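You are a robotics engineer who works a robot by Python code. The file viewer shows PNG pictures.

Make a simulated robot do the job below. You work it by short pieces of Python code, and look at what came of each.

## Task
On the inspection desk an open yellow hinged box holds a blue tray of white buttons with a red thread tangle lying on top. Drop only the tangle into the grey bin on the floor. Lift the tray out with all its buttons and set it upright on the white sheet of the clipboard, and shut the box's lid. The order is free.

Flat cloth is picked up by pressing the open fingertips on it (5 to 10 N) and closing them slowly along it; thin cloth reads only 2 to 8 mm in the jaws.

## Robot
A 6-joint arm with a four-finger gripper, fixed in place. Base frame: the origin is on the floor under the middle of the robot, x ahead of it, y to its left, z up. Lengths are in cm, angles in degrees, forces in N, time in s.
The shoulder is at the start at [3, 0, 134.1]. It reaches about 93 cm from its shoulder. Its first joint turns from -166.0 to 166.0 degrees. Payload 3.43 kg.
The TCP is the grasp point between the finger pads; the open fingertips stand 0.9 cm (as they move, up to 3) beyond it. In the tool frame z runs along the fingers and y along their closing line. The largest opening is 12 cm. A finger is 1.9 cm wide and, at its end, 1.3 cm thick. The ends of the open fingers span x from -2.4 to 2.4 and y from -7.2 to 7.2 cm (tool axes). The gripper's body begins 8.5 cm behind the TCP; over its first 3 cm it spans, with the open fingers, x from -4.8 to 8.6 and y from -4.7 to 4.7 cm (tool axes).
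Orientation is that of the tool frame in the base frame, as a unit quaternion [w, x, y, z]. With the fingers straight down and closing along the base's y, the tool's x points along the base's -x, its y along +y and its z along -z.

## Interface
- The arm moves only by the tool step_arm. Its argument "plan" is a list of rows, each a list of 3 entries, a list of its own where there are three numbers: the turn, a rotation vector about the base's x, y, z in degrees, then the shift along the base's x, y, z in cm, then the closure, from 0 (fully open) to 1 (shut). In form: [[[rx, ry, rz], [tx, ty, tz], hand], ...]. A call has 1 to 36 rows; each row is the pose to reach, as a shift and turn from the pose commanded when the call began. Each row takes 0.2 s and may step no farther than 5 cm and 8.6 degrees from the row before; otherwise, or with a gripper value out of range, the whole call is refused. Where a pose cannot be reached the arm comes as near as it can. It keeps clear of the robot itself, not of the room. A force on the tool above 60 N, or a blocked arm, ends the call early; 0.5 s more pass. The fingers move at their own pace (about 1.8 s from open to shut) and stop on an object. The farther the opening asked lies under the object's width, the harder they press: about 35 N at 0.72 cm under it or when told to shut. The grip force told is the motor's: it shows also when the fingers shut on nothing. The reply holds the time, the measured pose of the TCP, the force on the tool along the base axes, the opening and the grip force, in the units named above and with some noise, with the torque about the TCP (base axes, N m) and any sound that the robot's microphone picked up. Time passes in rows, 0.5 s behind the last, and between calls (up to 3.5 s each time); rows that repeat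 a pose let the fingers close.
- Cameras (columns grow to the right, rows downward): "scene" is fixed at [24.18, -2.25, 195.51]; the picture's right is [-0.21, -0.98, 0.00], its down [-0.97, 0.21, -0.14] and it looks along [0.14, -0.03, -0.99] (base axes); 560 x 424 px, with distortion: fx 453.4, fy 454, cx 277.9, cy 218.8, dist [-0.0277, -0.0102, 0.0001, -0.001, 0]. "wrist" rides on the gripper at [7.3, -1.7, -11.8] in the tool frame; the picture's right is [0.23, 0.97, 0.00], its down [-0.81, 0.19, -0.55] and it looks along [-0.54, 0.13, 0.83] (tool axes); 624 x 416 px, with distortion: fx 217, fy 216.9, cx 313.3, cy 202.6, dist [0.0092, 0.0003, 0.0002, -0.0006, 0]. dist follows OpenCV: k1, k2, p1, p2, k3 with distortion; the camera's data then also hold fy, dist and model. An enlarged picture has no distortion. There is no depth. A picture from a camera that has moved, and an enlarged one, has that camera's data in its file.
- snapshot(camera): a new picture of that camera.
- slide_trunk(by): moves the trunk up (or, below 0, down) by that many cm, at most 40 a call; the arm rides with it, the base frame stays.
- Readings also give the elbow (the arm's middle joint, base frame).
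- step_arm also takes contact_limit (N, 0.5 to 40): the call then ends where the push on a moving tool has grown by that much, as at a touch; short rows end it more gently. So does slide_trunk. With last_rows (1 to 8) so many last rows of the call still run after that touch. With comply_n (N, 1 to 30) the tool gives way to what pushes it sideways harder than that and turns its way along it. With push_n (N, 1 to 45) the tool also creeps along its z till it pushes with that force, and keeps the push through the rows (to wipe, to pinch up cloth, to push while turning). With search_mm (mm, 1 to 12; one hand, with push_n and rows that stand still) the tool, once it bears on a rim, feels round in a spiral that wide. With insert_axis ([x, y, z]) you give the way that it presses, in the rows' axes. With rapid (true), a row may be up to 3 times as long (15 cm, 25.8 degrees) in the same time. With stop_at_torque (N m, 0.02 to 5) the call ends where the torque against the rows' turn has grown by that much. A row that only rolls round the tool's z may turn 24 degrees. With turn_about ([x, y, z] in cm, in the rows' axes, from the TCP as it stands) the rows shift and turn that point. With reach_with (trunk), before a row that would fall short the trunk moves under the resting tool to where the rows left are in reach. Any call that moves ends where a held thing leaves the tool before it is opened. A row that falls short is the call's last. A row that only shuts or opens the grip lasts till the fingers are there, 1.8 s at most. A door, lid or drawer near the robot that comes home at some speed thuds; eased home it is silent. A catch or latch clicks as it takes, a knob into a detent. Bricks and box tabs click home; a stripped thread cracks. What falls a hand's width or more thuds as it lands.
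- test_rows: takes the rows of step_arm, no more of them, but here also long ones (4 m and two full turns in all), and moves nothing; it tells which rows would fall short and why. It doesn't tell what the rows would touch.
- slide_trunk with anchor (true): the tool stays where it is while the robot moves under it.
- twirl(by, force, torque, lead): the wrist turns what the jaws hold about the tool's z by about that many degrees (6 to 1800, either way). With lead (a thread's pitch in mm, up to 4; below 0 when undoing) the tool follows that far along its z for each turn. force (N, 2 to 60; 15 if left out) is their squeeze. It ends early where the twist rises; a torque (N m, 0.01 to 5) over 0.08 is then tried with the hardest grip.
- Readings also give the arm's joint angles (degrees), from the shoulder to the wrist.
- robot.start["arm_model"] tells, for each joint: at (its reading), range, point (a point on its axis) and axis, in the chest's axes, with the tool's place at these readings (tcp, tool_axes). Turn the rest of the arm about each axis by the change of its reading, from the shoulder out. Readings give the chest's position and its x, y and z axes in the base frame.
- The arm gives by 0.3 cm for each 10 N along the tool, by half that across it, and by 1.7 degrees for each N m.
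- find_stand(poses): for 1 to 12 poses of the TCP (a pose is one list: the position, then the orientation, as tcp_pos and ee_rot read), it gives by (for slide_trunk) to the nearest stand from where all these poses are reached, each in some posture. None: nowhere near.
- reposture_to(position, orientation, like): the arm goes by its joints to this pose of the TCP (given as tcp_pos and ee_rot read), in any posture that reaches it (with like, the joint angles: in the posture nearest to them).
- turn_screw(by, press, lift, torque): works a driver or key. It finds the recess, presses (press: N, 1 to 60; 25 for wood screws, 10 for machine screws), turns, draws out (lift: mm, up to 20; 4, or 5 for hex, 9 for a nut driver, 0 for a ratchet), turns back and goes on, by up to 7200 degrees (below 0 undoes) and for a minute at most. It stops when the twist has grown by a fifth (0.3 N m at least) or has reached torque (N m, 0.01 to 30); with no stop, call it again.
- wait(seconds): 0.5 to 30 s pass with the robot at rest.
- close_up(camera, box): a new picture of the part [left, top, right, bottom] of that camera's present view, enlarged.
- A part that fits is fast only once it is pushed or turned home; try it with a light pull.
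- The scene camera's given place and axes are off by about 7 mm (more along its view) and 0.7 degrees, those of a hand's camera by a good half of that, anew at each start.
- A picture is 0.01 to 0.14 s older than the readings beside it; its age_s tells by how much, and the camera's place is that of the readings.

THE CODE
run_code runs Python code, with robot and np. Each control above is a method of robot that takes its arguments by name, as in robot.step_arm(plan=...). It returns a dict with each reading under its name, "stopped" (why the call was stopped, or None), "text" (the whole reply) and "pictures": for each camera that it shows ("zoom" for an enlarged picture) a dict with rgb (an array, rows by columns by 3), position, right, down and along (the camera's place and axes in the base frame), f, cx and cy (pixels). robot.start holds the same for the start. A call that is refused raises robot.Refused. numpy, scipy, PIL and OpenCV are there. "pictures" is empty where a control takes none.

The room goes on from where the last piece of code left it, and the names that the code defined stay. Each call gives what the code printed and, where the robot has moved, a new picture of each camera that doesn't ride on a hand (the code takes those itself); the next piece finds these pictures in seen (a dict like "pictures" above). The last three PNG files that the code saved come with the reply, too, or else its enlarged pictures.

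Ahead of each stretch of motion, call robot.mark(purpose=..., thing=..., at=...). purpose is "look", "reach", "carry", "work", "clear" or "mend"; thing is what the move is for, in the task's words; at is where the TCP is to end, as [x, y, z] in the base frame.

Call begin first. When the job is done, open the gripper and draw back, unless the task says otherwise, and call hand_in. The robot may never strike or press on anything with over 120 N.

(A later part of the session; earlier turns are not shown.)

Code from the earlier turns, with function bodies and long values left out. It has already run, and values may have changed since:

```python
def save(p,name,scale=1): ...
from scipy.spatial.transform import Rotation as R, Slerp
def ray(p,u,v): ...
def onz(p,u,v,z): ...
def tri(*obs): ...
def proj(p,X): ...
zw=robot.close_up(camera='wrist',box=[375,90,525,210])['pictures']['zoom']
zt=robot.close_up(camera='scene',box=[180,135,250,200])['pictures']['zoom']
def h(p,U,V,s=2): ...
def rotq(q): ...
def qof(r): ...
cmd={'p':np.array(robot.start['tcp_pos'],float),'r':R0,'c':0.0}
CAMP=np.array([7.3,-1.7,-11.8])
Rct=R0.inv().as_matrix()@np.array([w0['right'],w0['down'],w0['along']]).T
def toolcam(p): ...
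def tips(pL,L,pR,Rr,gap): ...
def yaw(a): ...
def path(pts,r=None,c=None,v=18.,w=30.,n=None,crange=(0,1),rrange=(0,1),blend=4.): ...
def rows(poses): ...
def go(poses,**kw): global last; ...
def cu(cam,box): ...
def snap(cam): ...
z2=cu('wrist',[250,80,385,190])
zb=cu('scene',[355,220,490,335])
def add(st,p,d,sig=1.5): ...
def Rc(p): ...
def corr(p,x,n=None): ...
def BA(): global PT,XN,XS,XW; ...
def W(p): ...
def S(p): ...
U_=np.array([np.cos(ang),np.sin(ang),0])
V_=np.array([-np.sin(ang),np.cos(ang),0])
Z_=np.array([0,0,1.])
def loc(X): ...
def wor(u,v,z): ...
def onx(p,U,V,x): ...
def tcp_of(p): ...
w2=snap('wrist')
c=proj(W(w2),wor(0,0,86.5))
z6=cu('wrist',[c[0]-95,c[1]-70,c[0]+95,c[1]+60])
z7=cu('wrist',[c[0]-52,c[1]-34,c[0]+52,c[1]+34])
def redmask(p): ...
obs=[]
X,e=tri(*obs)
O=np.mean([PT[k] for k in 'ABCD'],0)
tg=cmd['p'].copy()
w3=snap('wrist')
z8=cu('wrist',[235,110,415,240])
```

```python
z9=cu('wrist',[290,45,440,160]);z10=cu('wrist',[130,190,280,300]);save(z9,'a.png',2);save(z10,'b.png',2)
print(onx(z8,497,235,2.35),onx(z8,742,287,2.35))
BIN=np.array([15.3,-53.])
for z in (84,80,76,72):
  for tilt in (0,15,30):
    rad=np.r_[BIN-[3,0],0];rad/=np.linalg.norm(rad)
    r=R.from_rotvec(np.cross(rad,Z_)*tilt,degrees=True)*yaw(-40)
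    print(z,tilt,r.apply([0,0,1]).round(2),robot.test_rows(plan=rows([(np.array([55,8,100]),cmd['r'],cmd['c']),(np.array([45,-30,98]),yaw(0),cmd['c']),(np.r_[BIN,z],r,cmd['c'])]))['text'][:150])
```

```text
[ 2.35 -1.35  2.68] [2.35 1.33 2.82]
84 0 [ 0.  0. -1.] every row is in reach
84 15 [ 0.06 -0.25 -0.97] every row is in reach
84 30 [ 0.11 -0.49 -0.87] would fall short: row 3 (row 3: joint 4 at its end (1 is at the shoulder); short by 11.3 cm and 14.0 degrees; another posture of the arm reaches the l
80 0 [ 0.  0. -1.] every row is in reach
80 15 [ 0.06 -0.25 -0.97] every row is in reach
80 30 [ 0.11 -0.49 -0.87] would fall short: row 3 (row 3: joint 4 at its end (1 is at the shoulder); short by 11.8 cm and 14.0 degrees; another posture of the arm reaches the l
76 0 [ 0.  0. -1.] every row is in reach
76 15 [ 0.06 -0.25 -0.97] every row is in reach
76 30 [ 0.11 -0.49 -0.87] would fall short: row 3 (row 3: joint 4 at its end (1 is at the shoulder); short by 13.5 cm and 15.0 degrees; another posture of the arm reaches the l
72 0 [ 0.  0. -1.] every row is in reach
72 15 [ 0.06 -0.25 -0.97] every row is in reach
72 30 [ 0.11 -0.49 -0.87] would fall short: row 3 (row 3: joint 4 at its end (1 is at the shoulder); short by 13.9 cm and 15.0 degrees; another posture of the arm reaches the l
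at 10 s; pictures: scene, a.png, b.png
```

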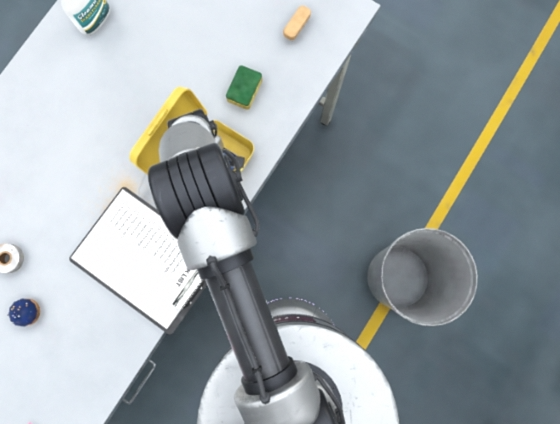

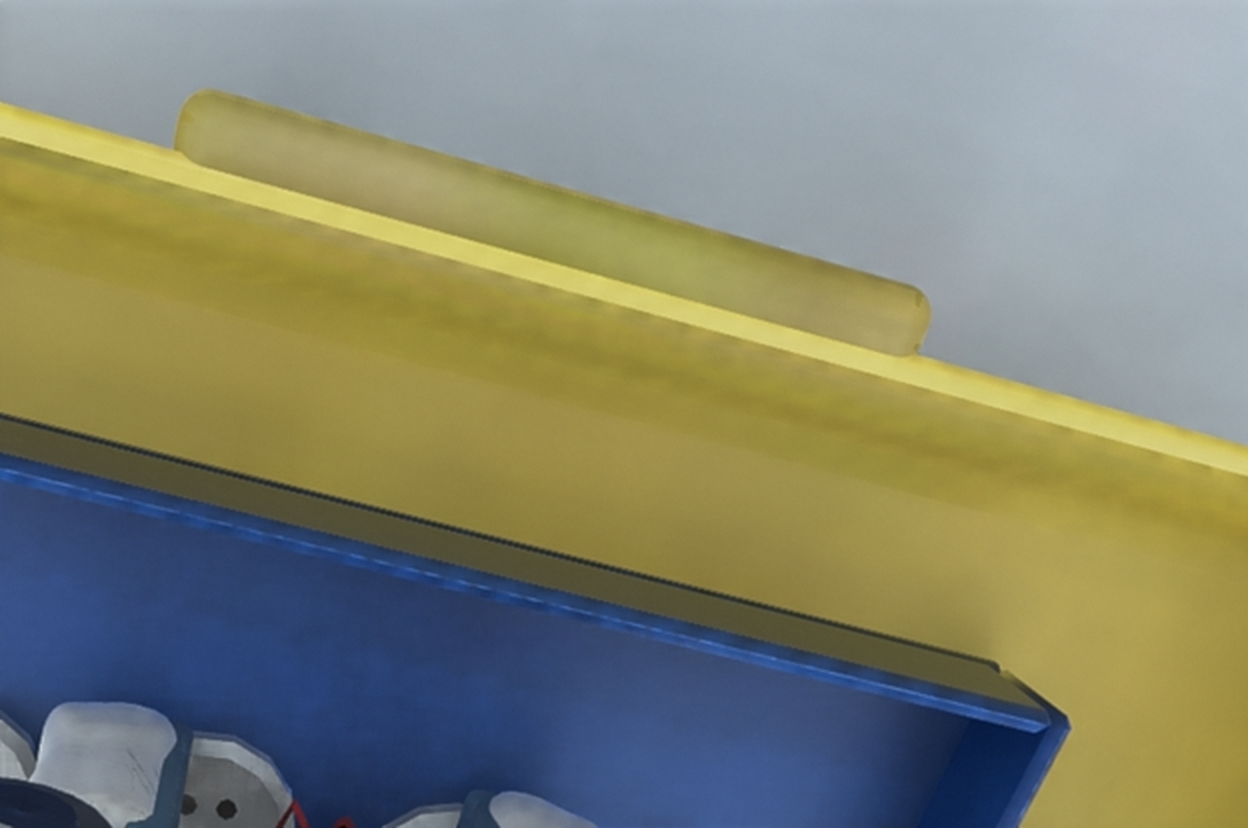

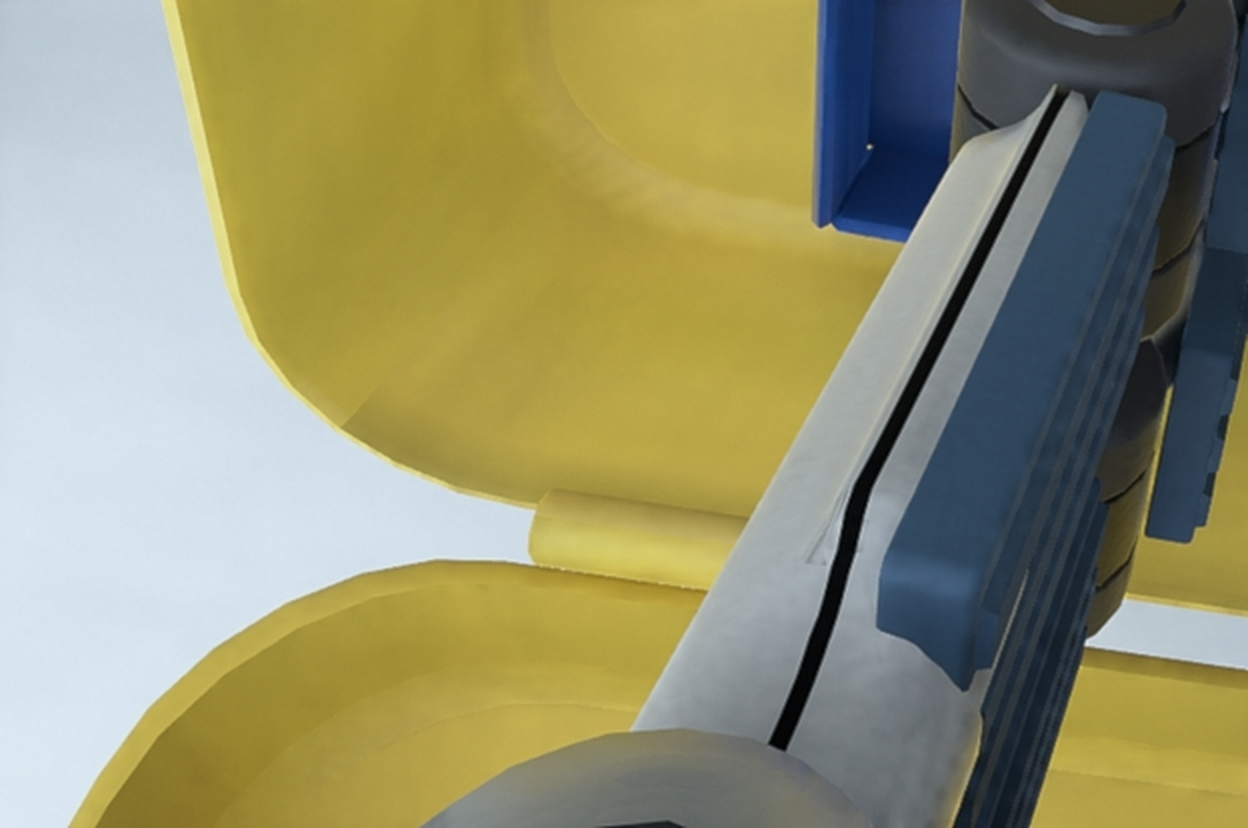

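```python
robot.mark(purpose='carry',thing='red thread tangle',at=[15.3,-53,72])
go(path([wor(0.07,0.1,94.5),wor(0.07,-0.8,98)],v=10,blend=2))
w4=snap('wrist');z11=cu('wrist',[225,70,415,225]);save(w4,'a.png',2);save(z11,'b.png',2)
```

```text
clock: 11.2
tcp_pos: [54.48, 7.83, 97.93]
ee_rot: [0.0, -0.383, 0.924, 0.0]
wrist_force: [0.1, -0.1, -1.6]
torque: [-0.02, 0.0, -0.03]
finger_gap: 2.76
finger_force: 9.5
joint angles: [-8.6, 59.3, 0.0, 90.1, 0.0, 30.6, -36.4]
elbow: [34.91, 4.89, 149.1]
joints allow a turn about the tool's z of: [210.0, -130.0]
trunk travel left (down, up): [-25.2, 18.8]
chest position: [-0.01, 0.09, 134.16]
chest axes: [[1.0, 0.0, -0.0001], [0.0, 1.0, 0.0], [0.0001, 0.0, 1.0]]
at 11 s; pictures: scene, a.png, b.png
```

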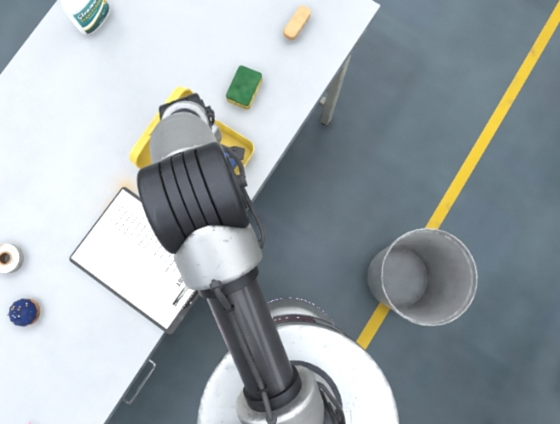

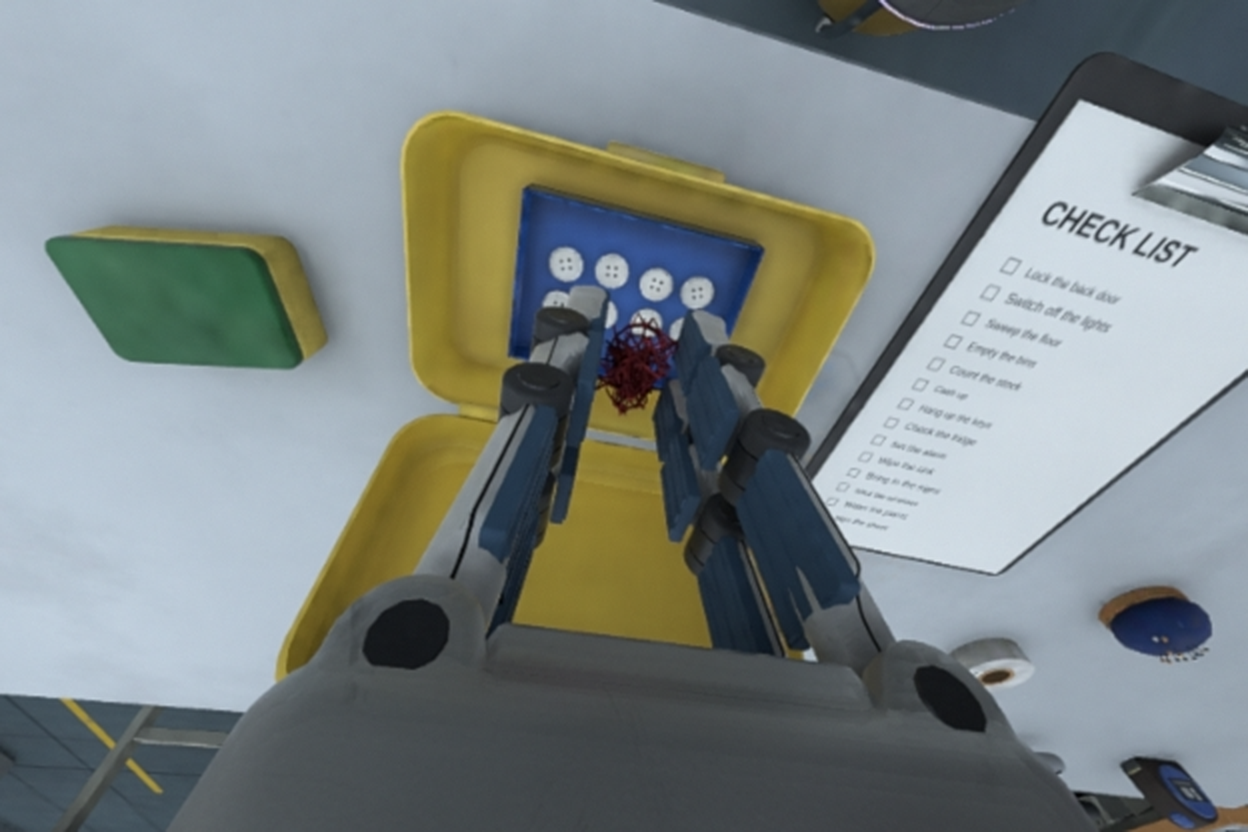

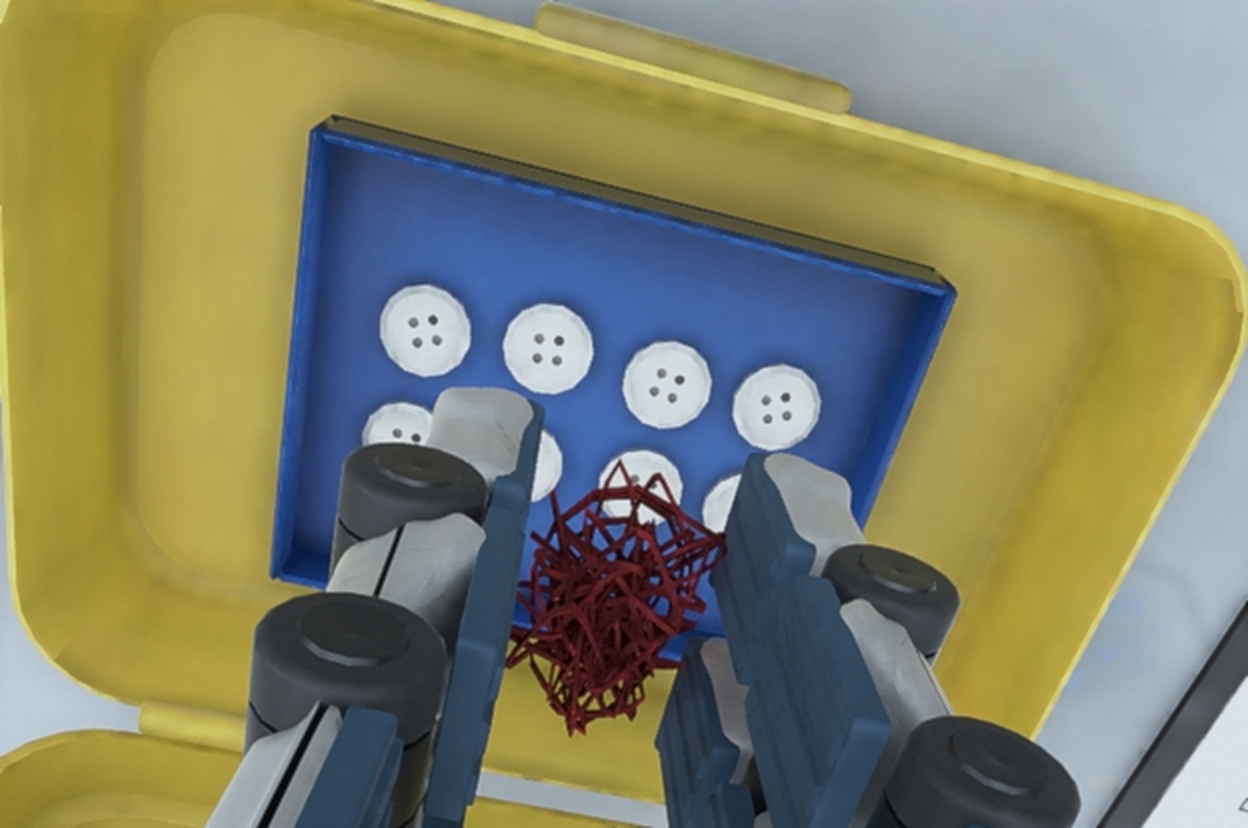

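```python
bb=onz(*h(S(zb),376,420),0.3);print(bb)
BIN=bb[:2]
ps=path([[44,-27,98],[BIN[0],BIN[1],72]],yaw(-20),v=22,blend=22,rrange=(.1,1))
t=robot.test_rows(plan=rows(ps))['text'];print(len(ps),t)
if t.startswith('every'):
    robot.mark(purpose='carry',thing='red thread tangle',at=[float(BIN[0]),float(BIN[1]),72])
    go(ps)
    w5=snap('wrist');save(w5,'a.png',2)
    zs2=cu('scene',[160,118,265,218]);save(zs2,'b.png',2)
```

```text
[ 15.26123342 -52.35542229   0.3       ]
25 every row is in reach
clock: 16.7
tcp_pos: [15.37, -52.39, 71.92]
ee_rot: [0.002, 0.173, 0.985, 0.001]
wrist_force: [-0.3, 1.6, 0.2]
torque: [-0.01, -0.05, -0.02]
finger_gap: 2.76
finger_force: 9.7
joint angles: [76.9, 102.6, 0.0, 46.2, 0.2, 31.3, -57.1]
elbow: [10.48, -33.0, 122.62]
joints allow a turn about the tool's z of: [230.0, -110.0]
trunk travel left (down, up): [-25.2, 18.8]
chest position: [-0.02, 0.09, 134.16]
chest axes: [[1.0, 0.0, 0.0], [0.0, 1.0, 0.0], [0.0, 0.0, 1.0]]
at 17 s; pictures: scene, a.png, b.png
```

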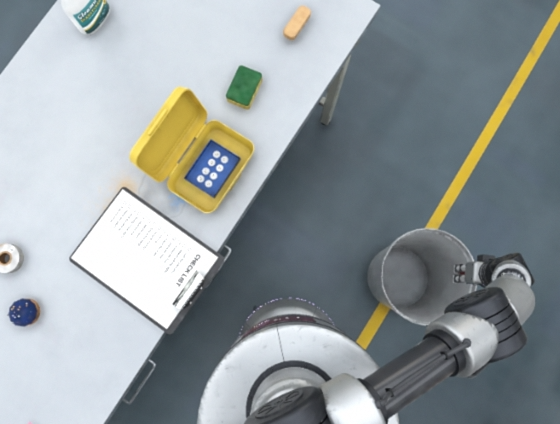

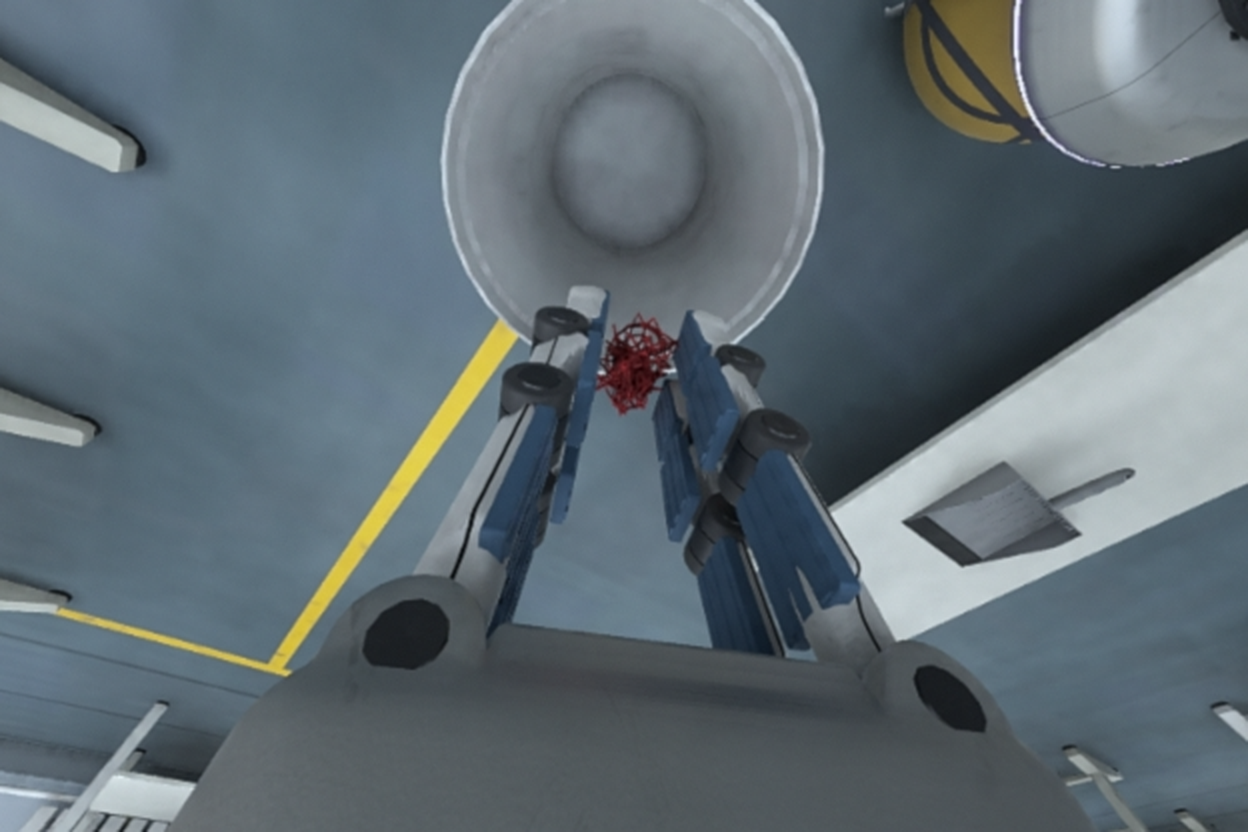

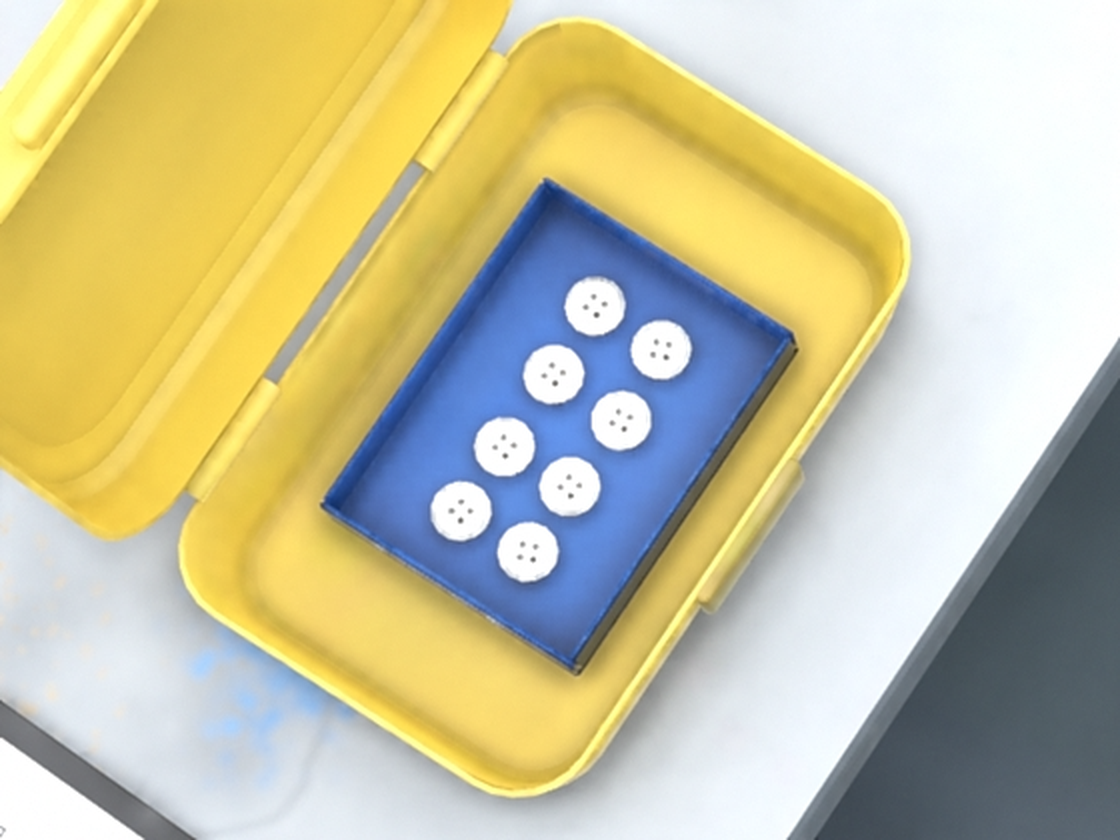

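```python
print(onz(*h(W(w5),630,163),0.5))
robot.mark(purpose='clear',thing='red thread tangle',at=list(map(float,cmd['p'])))
go([(cmd['p'],cmd['r'],0.5)])
w6=snap('wrist');save(w6,'a.png',2);save(cu('wrist',[255,25,375,135]),'b.png');save(cu('scene',[355,220,490,335]),'c.png')
```

```text
[ 14.10869583 -51.87675807   0.5       ]
clock: 17.7
tcp_pos: [15.37, -52.37, 71.9]
ee_rot: [0.002, 0.173, 0.985, 0.001]
wrist_force: [-0.7, -0.4, -0.2]
mean force: [0.18, 0.32, -0.09]
torque: [0.01, -0.04, 0.0]
finger_gap: 6.03
finger_force: 0.0
joint angles: [76.9, 102.6, 0.0, 46.2, 0.2, 31.3, -57.1]
elbow: [10.69, -32.71, 122.71]
joints allow a turn about the tool's z of: [230.0, -110.0]
trunk travel left (down, up): [-25.2, 18.8]
chest position: [-0.02, 0.09, 134.16]
chest axes: [[1.0, 0.0, 0.0], [0.0, 1.0, 0.0], [0.0, 0.0, 1.0]]
heard: thud
at 18 s; pictures: scene, a.png, b.png, c.png
```

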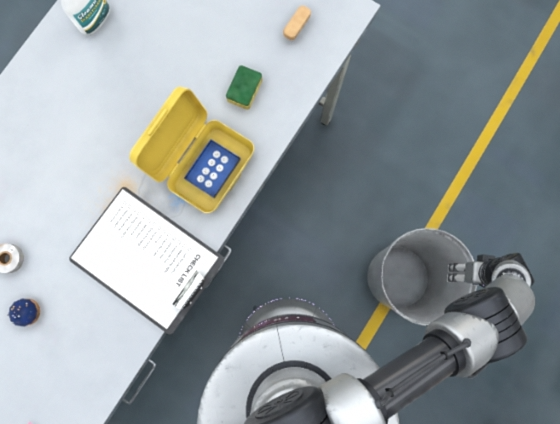

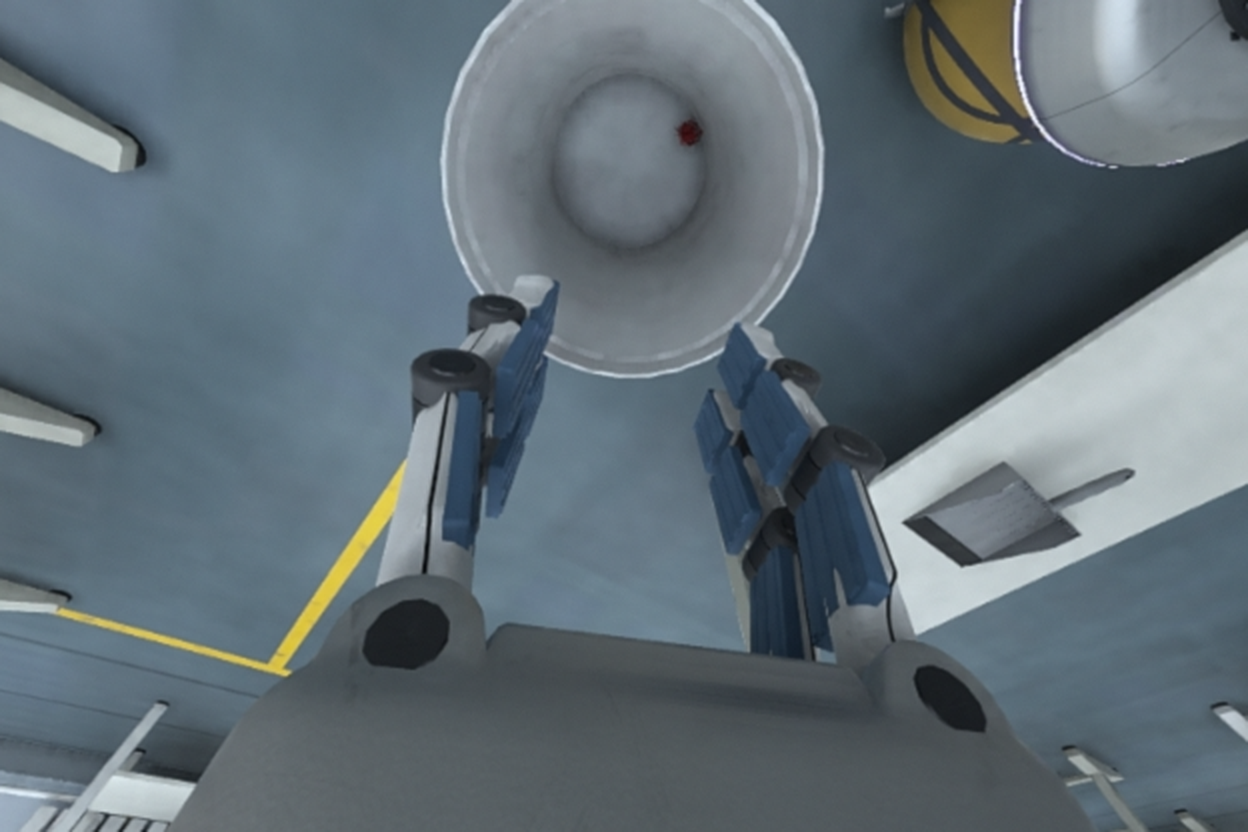

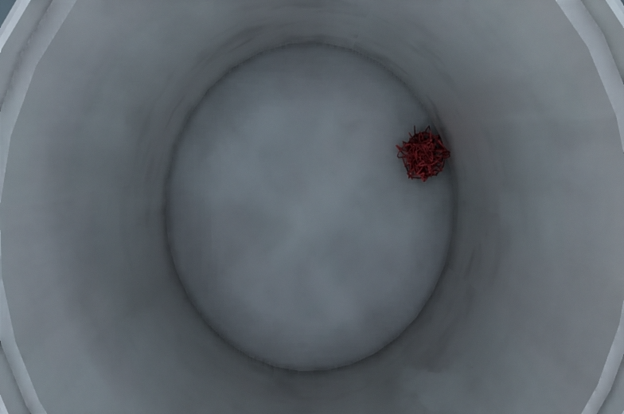

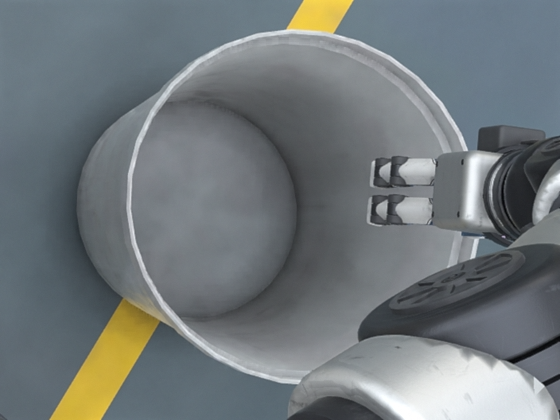

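```python
print('end wall',[loc(onz(*h(W(z8),*a),87.05)) for a in [(46,10),(64,10),(24,690),(40,690)]])
tg=wor(5.8,0,92)
ps=path([[44,-27,97],wor(5.8,0,100),tg],yaw(45.2),1-1.6/12,v=22,blend=14,rrange=(0,.85),crange=(.2,.8))
for p,r,c in ps[-12:]: print(loc(p))
t=robot.test_rows(plan=rows(ps))['text'];print(len(ps),t)
if t.startswith('every'):
    robot.mark(purpose='reach',thing='blue tray',at=list(map(float,wor(5.8,0,88.9))))
    go(ps)
    w7=snap('wrist');print(loc(tcp_of(w7)));save(w7,'a.png',2)
    z12=cu('wrist',[260,85,470,235]);save(z12,'b.png',2)
```

```text
end wall [array([ 5.89, -3.55, 87.05]), array([ 5.73, -3.59, 87.05]), array([ 5.88,  4.46, 87.05]), array([ 5.69,  4.41, 87.05])]
[ 14.75 -26.89  97.02]
[ 13.62 -22.77  97.81]
[ 12.28 -18.66  98.29]
[ 10.85 -14.57  98.67]
[  9.43 -10.47  98.99]
[ 8.01 -6.36 99.03]
[ 6.81 -2.91 98.6 ]
[ 5.95 -0.42 97.26]
[ 5.8   0.   95.01]
[ 5.8   0.   93.34]
[ 5.8   0.   92.33]
[ 5.8  0.  92. ]
26 every row is in reach
clock: 23.2
tcp_pos: [59.2, 4.21, 91.92]
ee_rot: [-0.001, -0.386, 0.923, -0.001]
wrist_force: [0.2, -1.0, -0.1]
torque: [-0.02, 0.04, 0.04]
finger_gap: 1.55
finger_force: 0.1
joint angles: [-4.4, 72.0, 0.0, 73.3, -0.2, 34.7, -40.7]
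elbow: [37.78, 2.62, 141.35]
joints allow a turn about the tool's z of: [210.0, -130.0]
trunk travel left (down, up): [-25.2, 18.8]
chest position: [-0.02, 0.1, 134.16]
chest axes: [[1.0, 0.0, 0.0], [0.0, 1.0, -0.0001], [0.0, 0.0001, 1.0]]
[ 5.88  0.12 91.93]
at 23 s; pictures: scene, a.png, b.png
```

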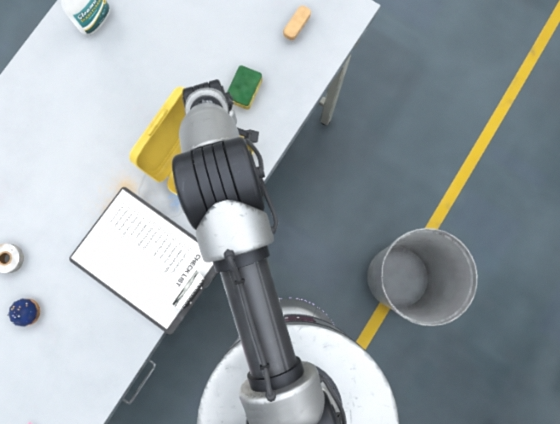

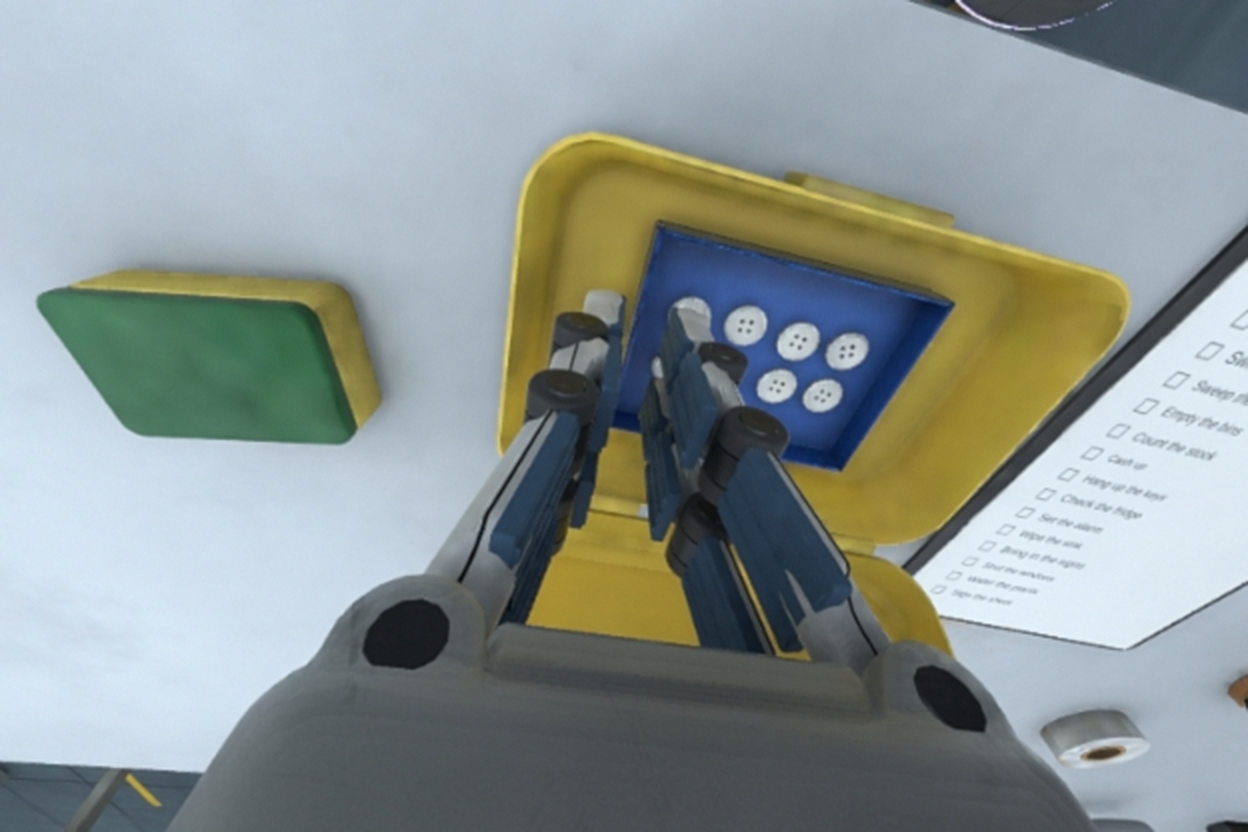

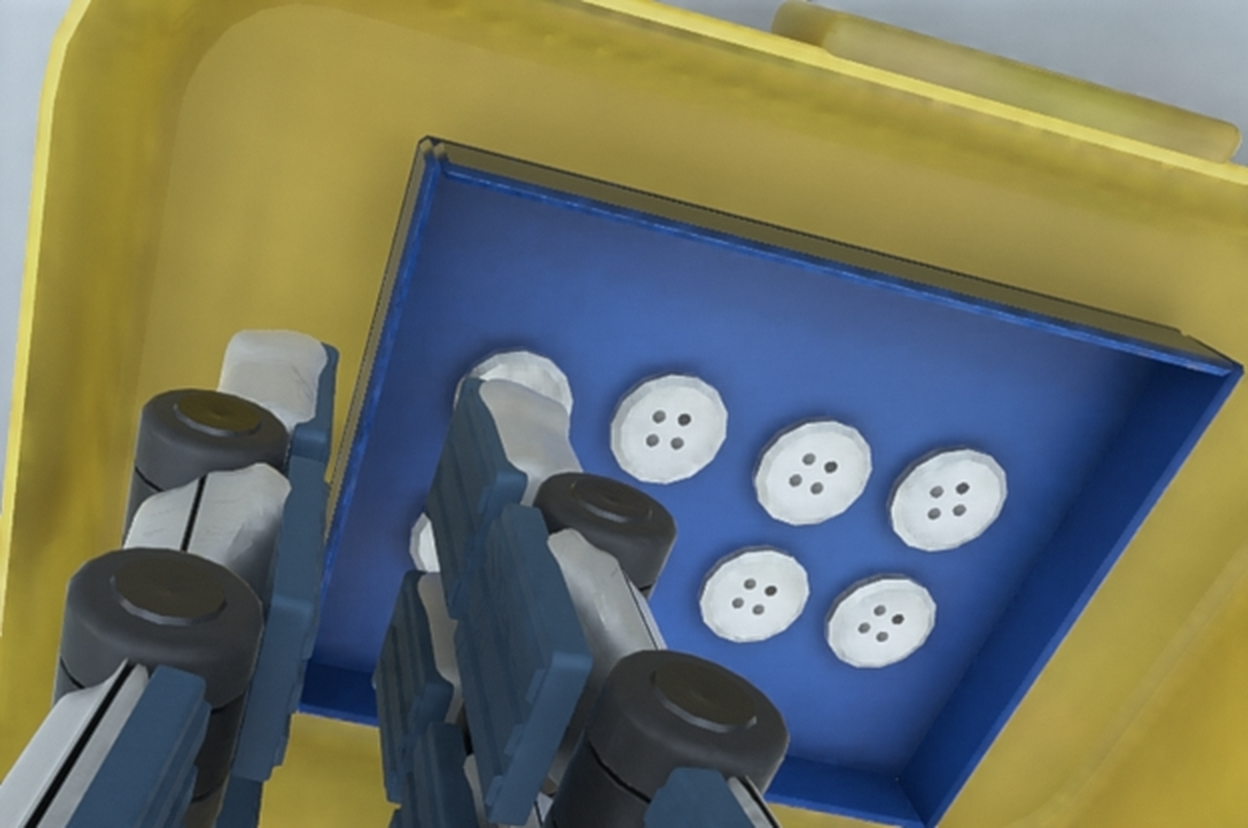

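```python
add(7,z12,{'b8':(948.5,501),'b7':(881,623.5)},1)
add(7,z12,{'B':(428,154),'C':(1243,369)},3)
add(7,w7,{'sBR':(1125,647),'s14':(938,589.5),'s10':(1005,530),'s7':(1068,475),'s4':(1146,407)},1.2)
add(4,z11,{'b2':(425,331.5),'b8':(776.5,408)},1)
add(4,z11,{'B':(311,130),'C':(957,291),'A':(271,578)},3)
BA()
print(onx(z12,340,349,2.35),onx(z12,466,378,2.35),onx(z12,406,572,-.46),onx(z12,373,680,-2.33))
print([loc(onz(*h(W(z12),*a),87.05)) for a in [(428,180),(333,545)]])
```

```text
cost 36.60795387605302 122
[-0.27 -0.25  0.45 -0.02  0.15 -0.08] [0.07 0.07 0.13 0.11 0.12 0.16] [-0.06  0.   -1.3  -0.05 -0.25 -0.09]
{0: array([0.  , 0.01, 0.02, 0.02, 0.  , 0.01]), 1: array([ 0.01,  0.1 , -0.01,  0.04, -0.02, -0.02]), 2: array([ 0.03,  0.07,  0.01, -0.  , -0.01, -0.  ]), 4: array([ 0.06, -0.18, -0.02, -0.07, -0.02, -0.03]), 7: array([-0.11, -0.01, -0.  ,  0.02,  0.04,  0.05])}
A [62.35  7.51 86.96] [0.1  0.11 0.17]
B [56.13  1.17 86.95] [0.08 0.08 0.17]
C [47.68  9.56 86.96] [0.07 0.09 0.17]
D [53.97 15.85 86.96] [0.09 0.11 0.17]
b1 [58.57  6.87 85.88] [0.08 0.09 0.16]
b2 [56.81  5.19 85.88] [0.08 0.08 0.16]
b7 [53.2  11.98 85.88] [0.07 0.09 0.16]
b8 [51.57 10.25 85.88] [0.07 0.09 0.16]
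s1 [36.42 18.02 85.28] [0.09 0.11 0.16]
s10 [46.65 27.6  85.28] [0.09 0.13 0.16]
s12 [48.94 29.73 85.28] [0.1  0.14 0.16]
s13 [50.08 30.8  85.28] [0.1  0.14 0.16]
s14 [51.22 31.84 85.28] [0.1  0.14 0.16]
s4 [39.82 21.22 85.29] [0.08 0.11 0.16]
s7 [43.24 24.42 85.28] [0.09 0.12 0.16]
sBL [54.82 31.79 85.28] [0.11 0.14 0.16]
sBR [40.34 47.17 85.28] [0.14 0.19 0.16]
sTL [33.07 11.49 85.27] [0.09 0.1  0.16]
sTR [18.72 26.82 85.28] [0.15 0.17 0.16]
A B 8.89 45.6
B C 11.91 -44.8
C D 8.9 -135.0
D A 11.83 135.2
sBL sTL 29.75 43.0
sBL sBR 21.12 -46.7
[ 2.35 -0.78  2.78] [2.35 0.81 2.79] [-0.46  0.81  2.79] [-2.33  0.83  2.85]
[array([ 5.92, -3.95, 87.05]), array([ 5.88,  1.51, 87.05])]
at 23 s; pictures: none, as the robot has not moved
```

```python
tg=cmd['p'].copy();tg[2]=88.95
go(path([tg],v=4),contact_limit=3.5)
if not last['stopped']:
    p=cmd['p']
    go([(p-Z_*dz,cmd['r'],1-g/12) for g,dz in ((1.2,.03),(.8,.06),(.4,.09),(0,.1),(0,.1))])
w8=snap('wrist');print(loc(tcp_of(w8)));save(w8,'a.png',2)
z13=cu('wrist',[270,95,510,265]);save(z13,'b.png',2)
```

```text
clock: 25.1
tcp_pos: [59.13, 4.25, 88.91]
ee_rot: [-0.001, -0.386, 0.923, -0.001]
wrist_force: [0.6, -0.8, -0.2]
torque: [-0.01, -0.03, 0.02]
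finger_gap: 1.55
finger_force: 0.0
joint angles: [-4.4, 76.2, 0.0, 70.3, -0.2, 33.5, -40.7]
elbow: [38.24, 2.68, 138.64]
joints allow a turn about the tool's z of: [210.0, -130.0]
trunk travel left (down, up): [-25.2, 18.8]
chest position: [-0.03, 0.08, 134.16]
chest axes: [[1.0, 0.0, 0.0001], [0.0, 1.0, 0.0001], [-0.0001, -0.0001, 1.0]]
clock: 27.7
tcp_pos: [59.09, 4.26, 88.92]
ee_rot: [0.0, -0.385, 0.923, -0.001]
wrist_force: [0.5, 0.0, 0.5]
torque: [0.0, 0.0, -0.02]
finger_gap: 0.19
finger_force: 30.9
joint angles: [-4.4, 76.3, 0.0, 70.2, -0.2, 33.4, -40.7]
elbow: [38.24, 2.68, 138.64]
joints allow a turn about the tool's z of: [210.0, -130.0]
trunk travel left (down, up): [-25.2, 18.8]
chest position: [-0.02, 0.09, 134.16]
chest axes: [[1.0, 0.0, 0.0], [0.0, 1.0, 0.0], [0.0, 0.0, 1.0]]
[5.850e+00 1.000e-02 8.885e+01]
at 28 s; pictures: scene, a.png, b.png
```

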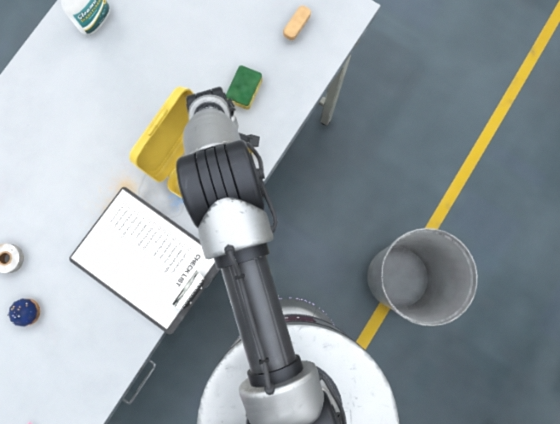

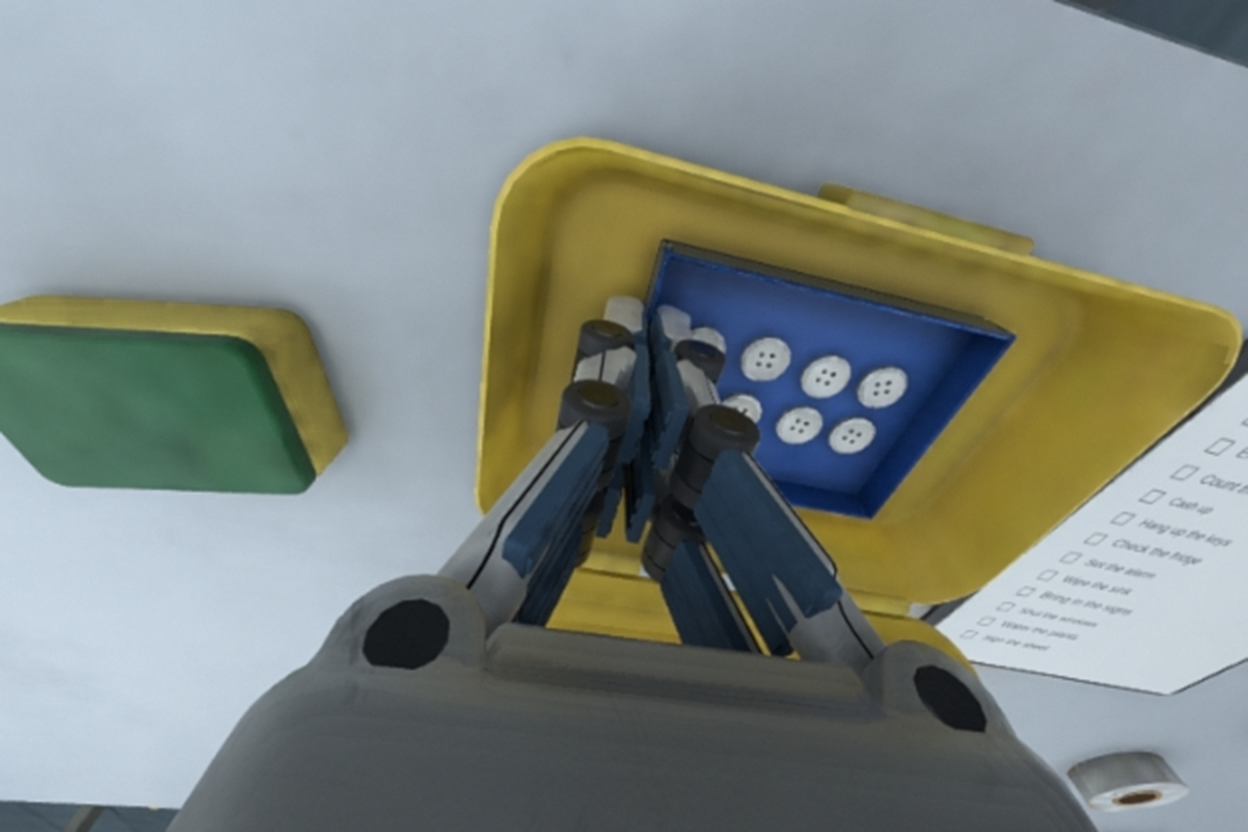

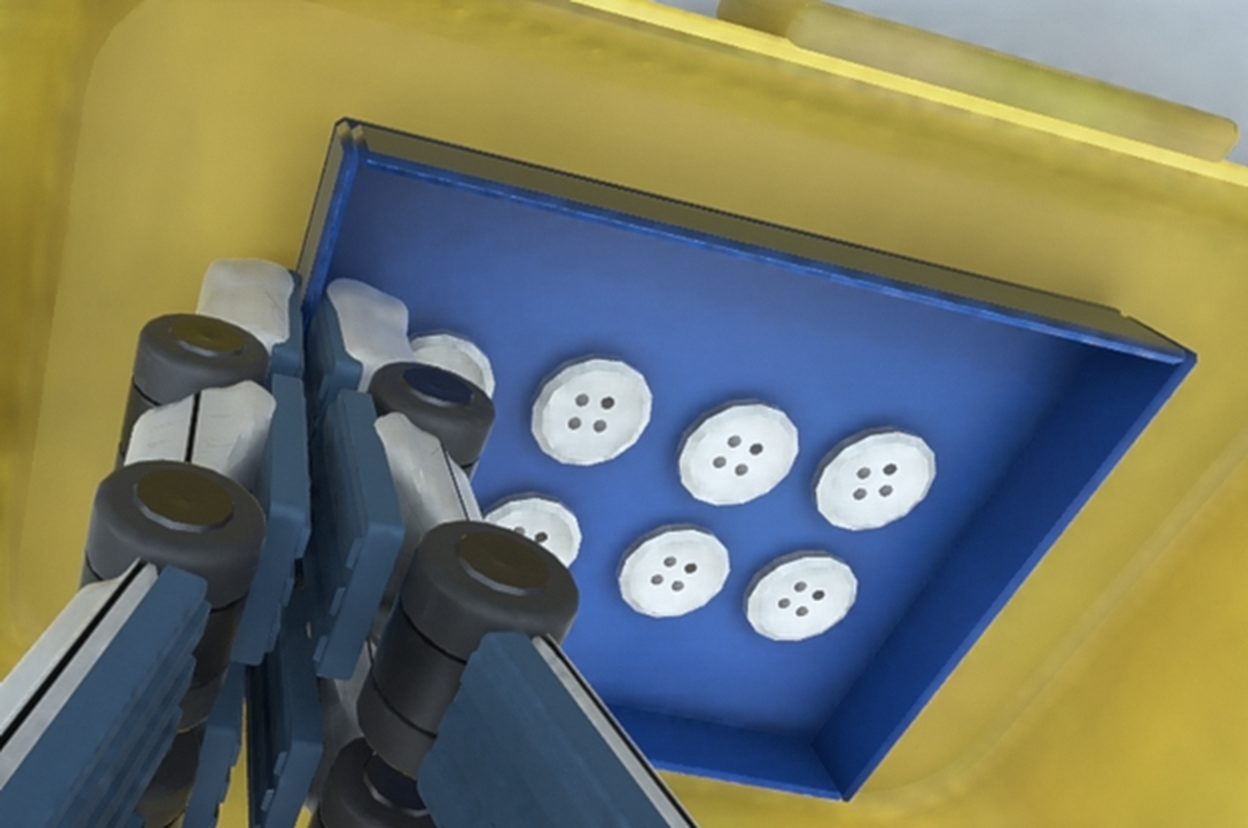

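```python
SC=np.mean([PT[k] for k in ('sBL','sBR','sTL','sTR')],0);print(SC,loc(SC))
PL=SC+V_*1.5+U_*5.85;PL[2]=88.9
zgrip=cmd['p'][2]
robot.mark(purpose='carry',thing='blue tray',at=list(map(float,PL)))
go(path([cmd['p']+Z_*2.5],v=3.5))
z14=cu('wrist',[270,95,510,265]);save(z14,'b.png',2)
```

```text
[36.73646939 29.31832902 85.27995774] [-27.72   1.96  85.28]
clock: 29.1
tcp_pos: [59.26, 4.31, 91.37]
ee_rot: [-0.001, -0.386, 0.923, -0.002]
wrist_force: [-0.4, 0.2, -0.4]
torque: [-0.03, -0.03, -0.03]
finger_gap: 0.19
finger_force: 30.8
joint angles: [-4.5, 72.7, 0.0, 73.0, -0.3, 34.2, -40.5]
elbow: [37.71, 2.59, 141.36]
joints allow a turn about the tool's z of: [210.0, -130.0]
trunk travel left (down, up): [-25.2, 18.8]
chest position: [-0.01, 0.1, 134.16]
chest axes: [[1.0, 0.0, -0.0001], [0.0, 1.0, -0.0001], [0.0001, 0.0001, 1.0]]
at 29 s; pictures: scene, b.png
```

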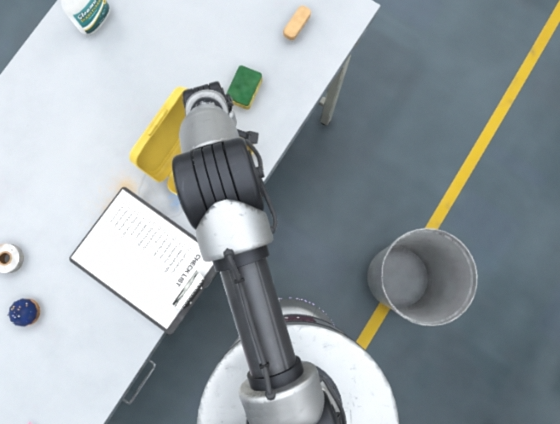

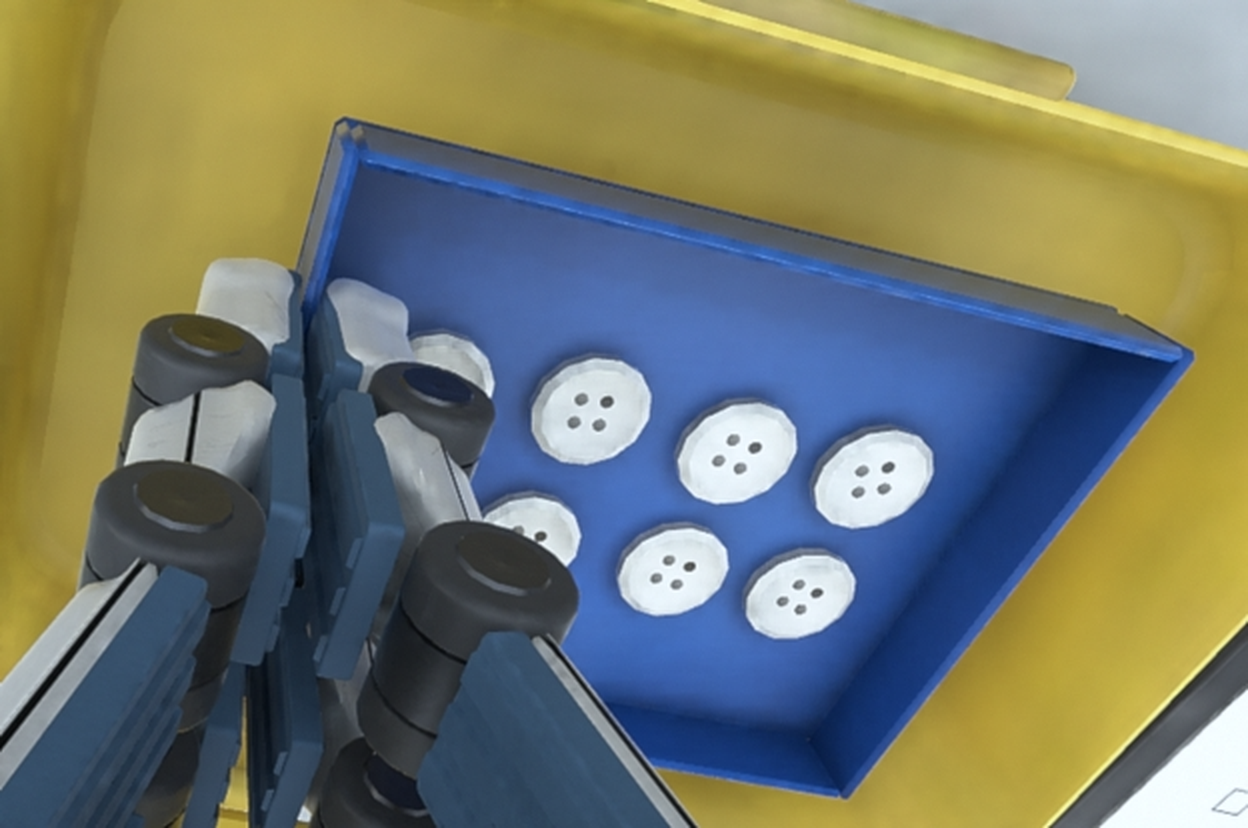

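```python
PL=wor(-21.9,2.4,89.8)
robot.mark(purpose='carry',thing='blue tray',at=[float(PL[0]),float(PL[1]),88.8])
ps=path([wor(5.8,0,96.5),wor(-21.9,1.8,96.5),PL],yaw(43.2),v=11,blend=3.5)
go(ps)
z15=cu('wrist',[270,95,510,265]);save(z15,'b.png',2);w9=snap('wrist');save(w9,'a.png',2)
```

```text
clock: 34.1
tcp_pos: [41.26, 25.47, 89.78]
ee_rot: [-0.001, -0.368, 0.93, -0.001]
wrist_force: [-0.2, 0.3, 0.3]
torque: [-0.02, -0.05, -0.02]
finger_gap: 0.19
finger_force: 30.5
joint angles: [-33.7, 66.1, 0.0, 98.6, 0.1, 15.3, -9.5]
elbow: [30.91, 18.98, 145.25]
joints allow a turn about the tool's z of: [180.0, -160.0]
trunk travel left (down, up): [-25.2, 18.8]
chest position: [-0.02, 0.1, 134.16]
chest axes: [[1.0, 0.0, 0.0], [0.0, 1.0, 0.0], [0.0, 0.0, 1.0]]
at 34 s; pictures: scene, b.png, a.png
```

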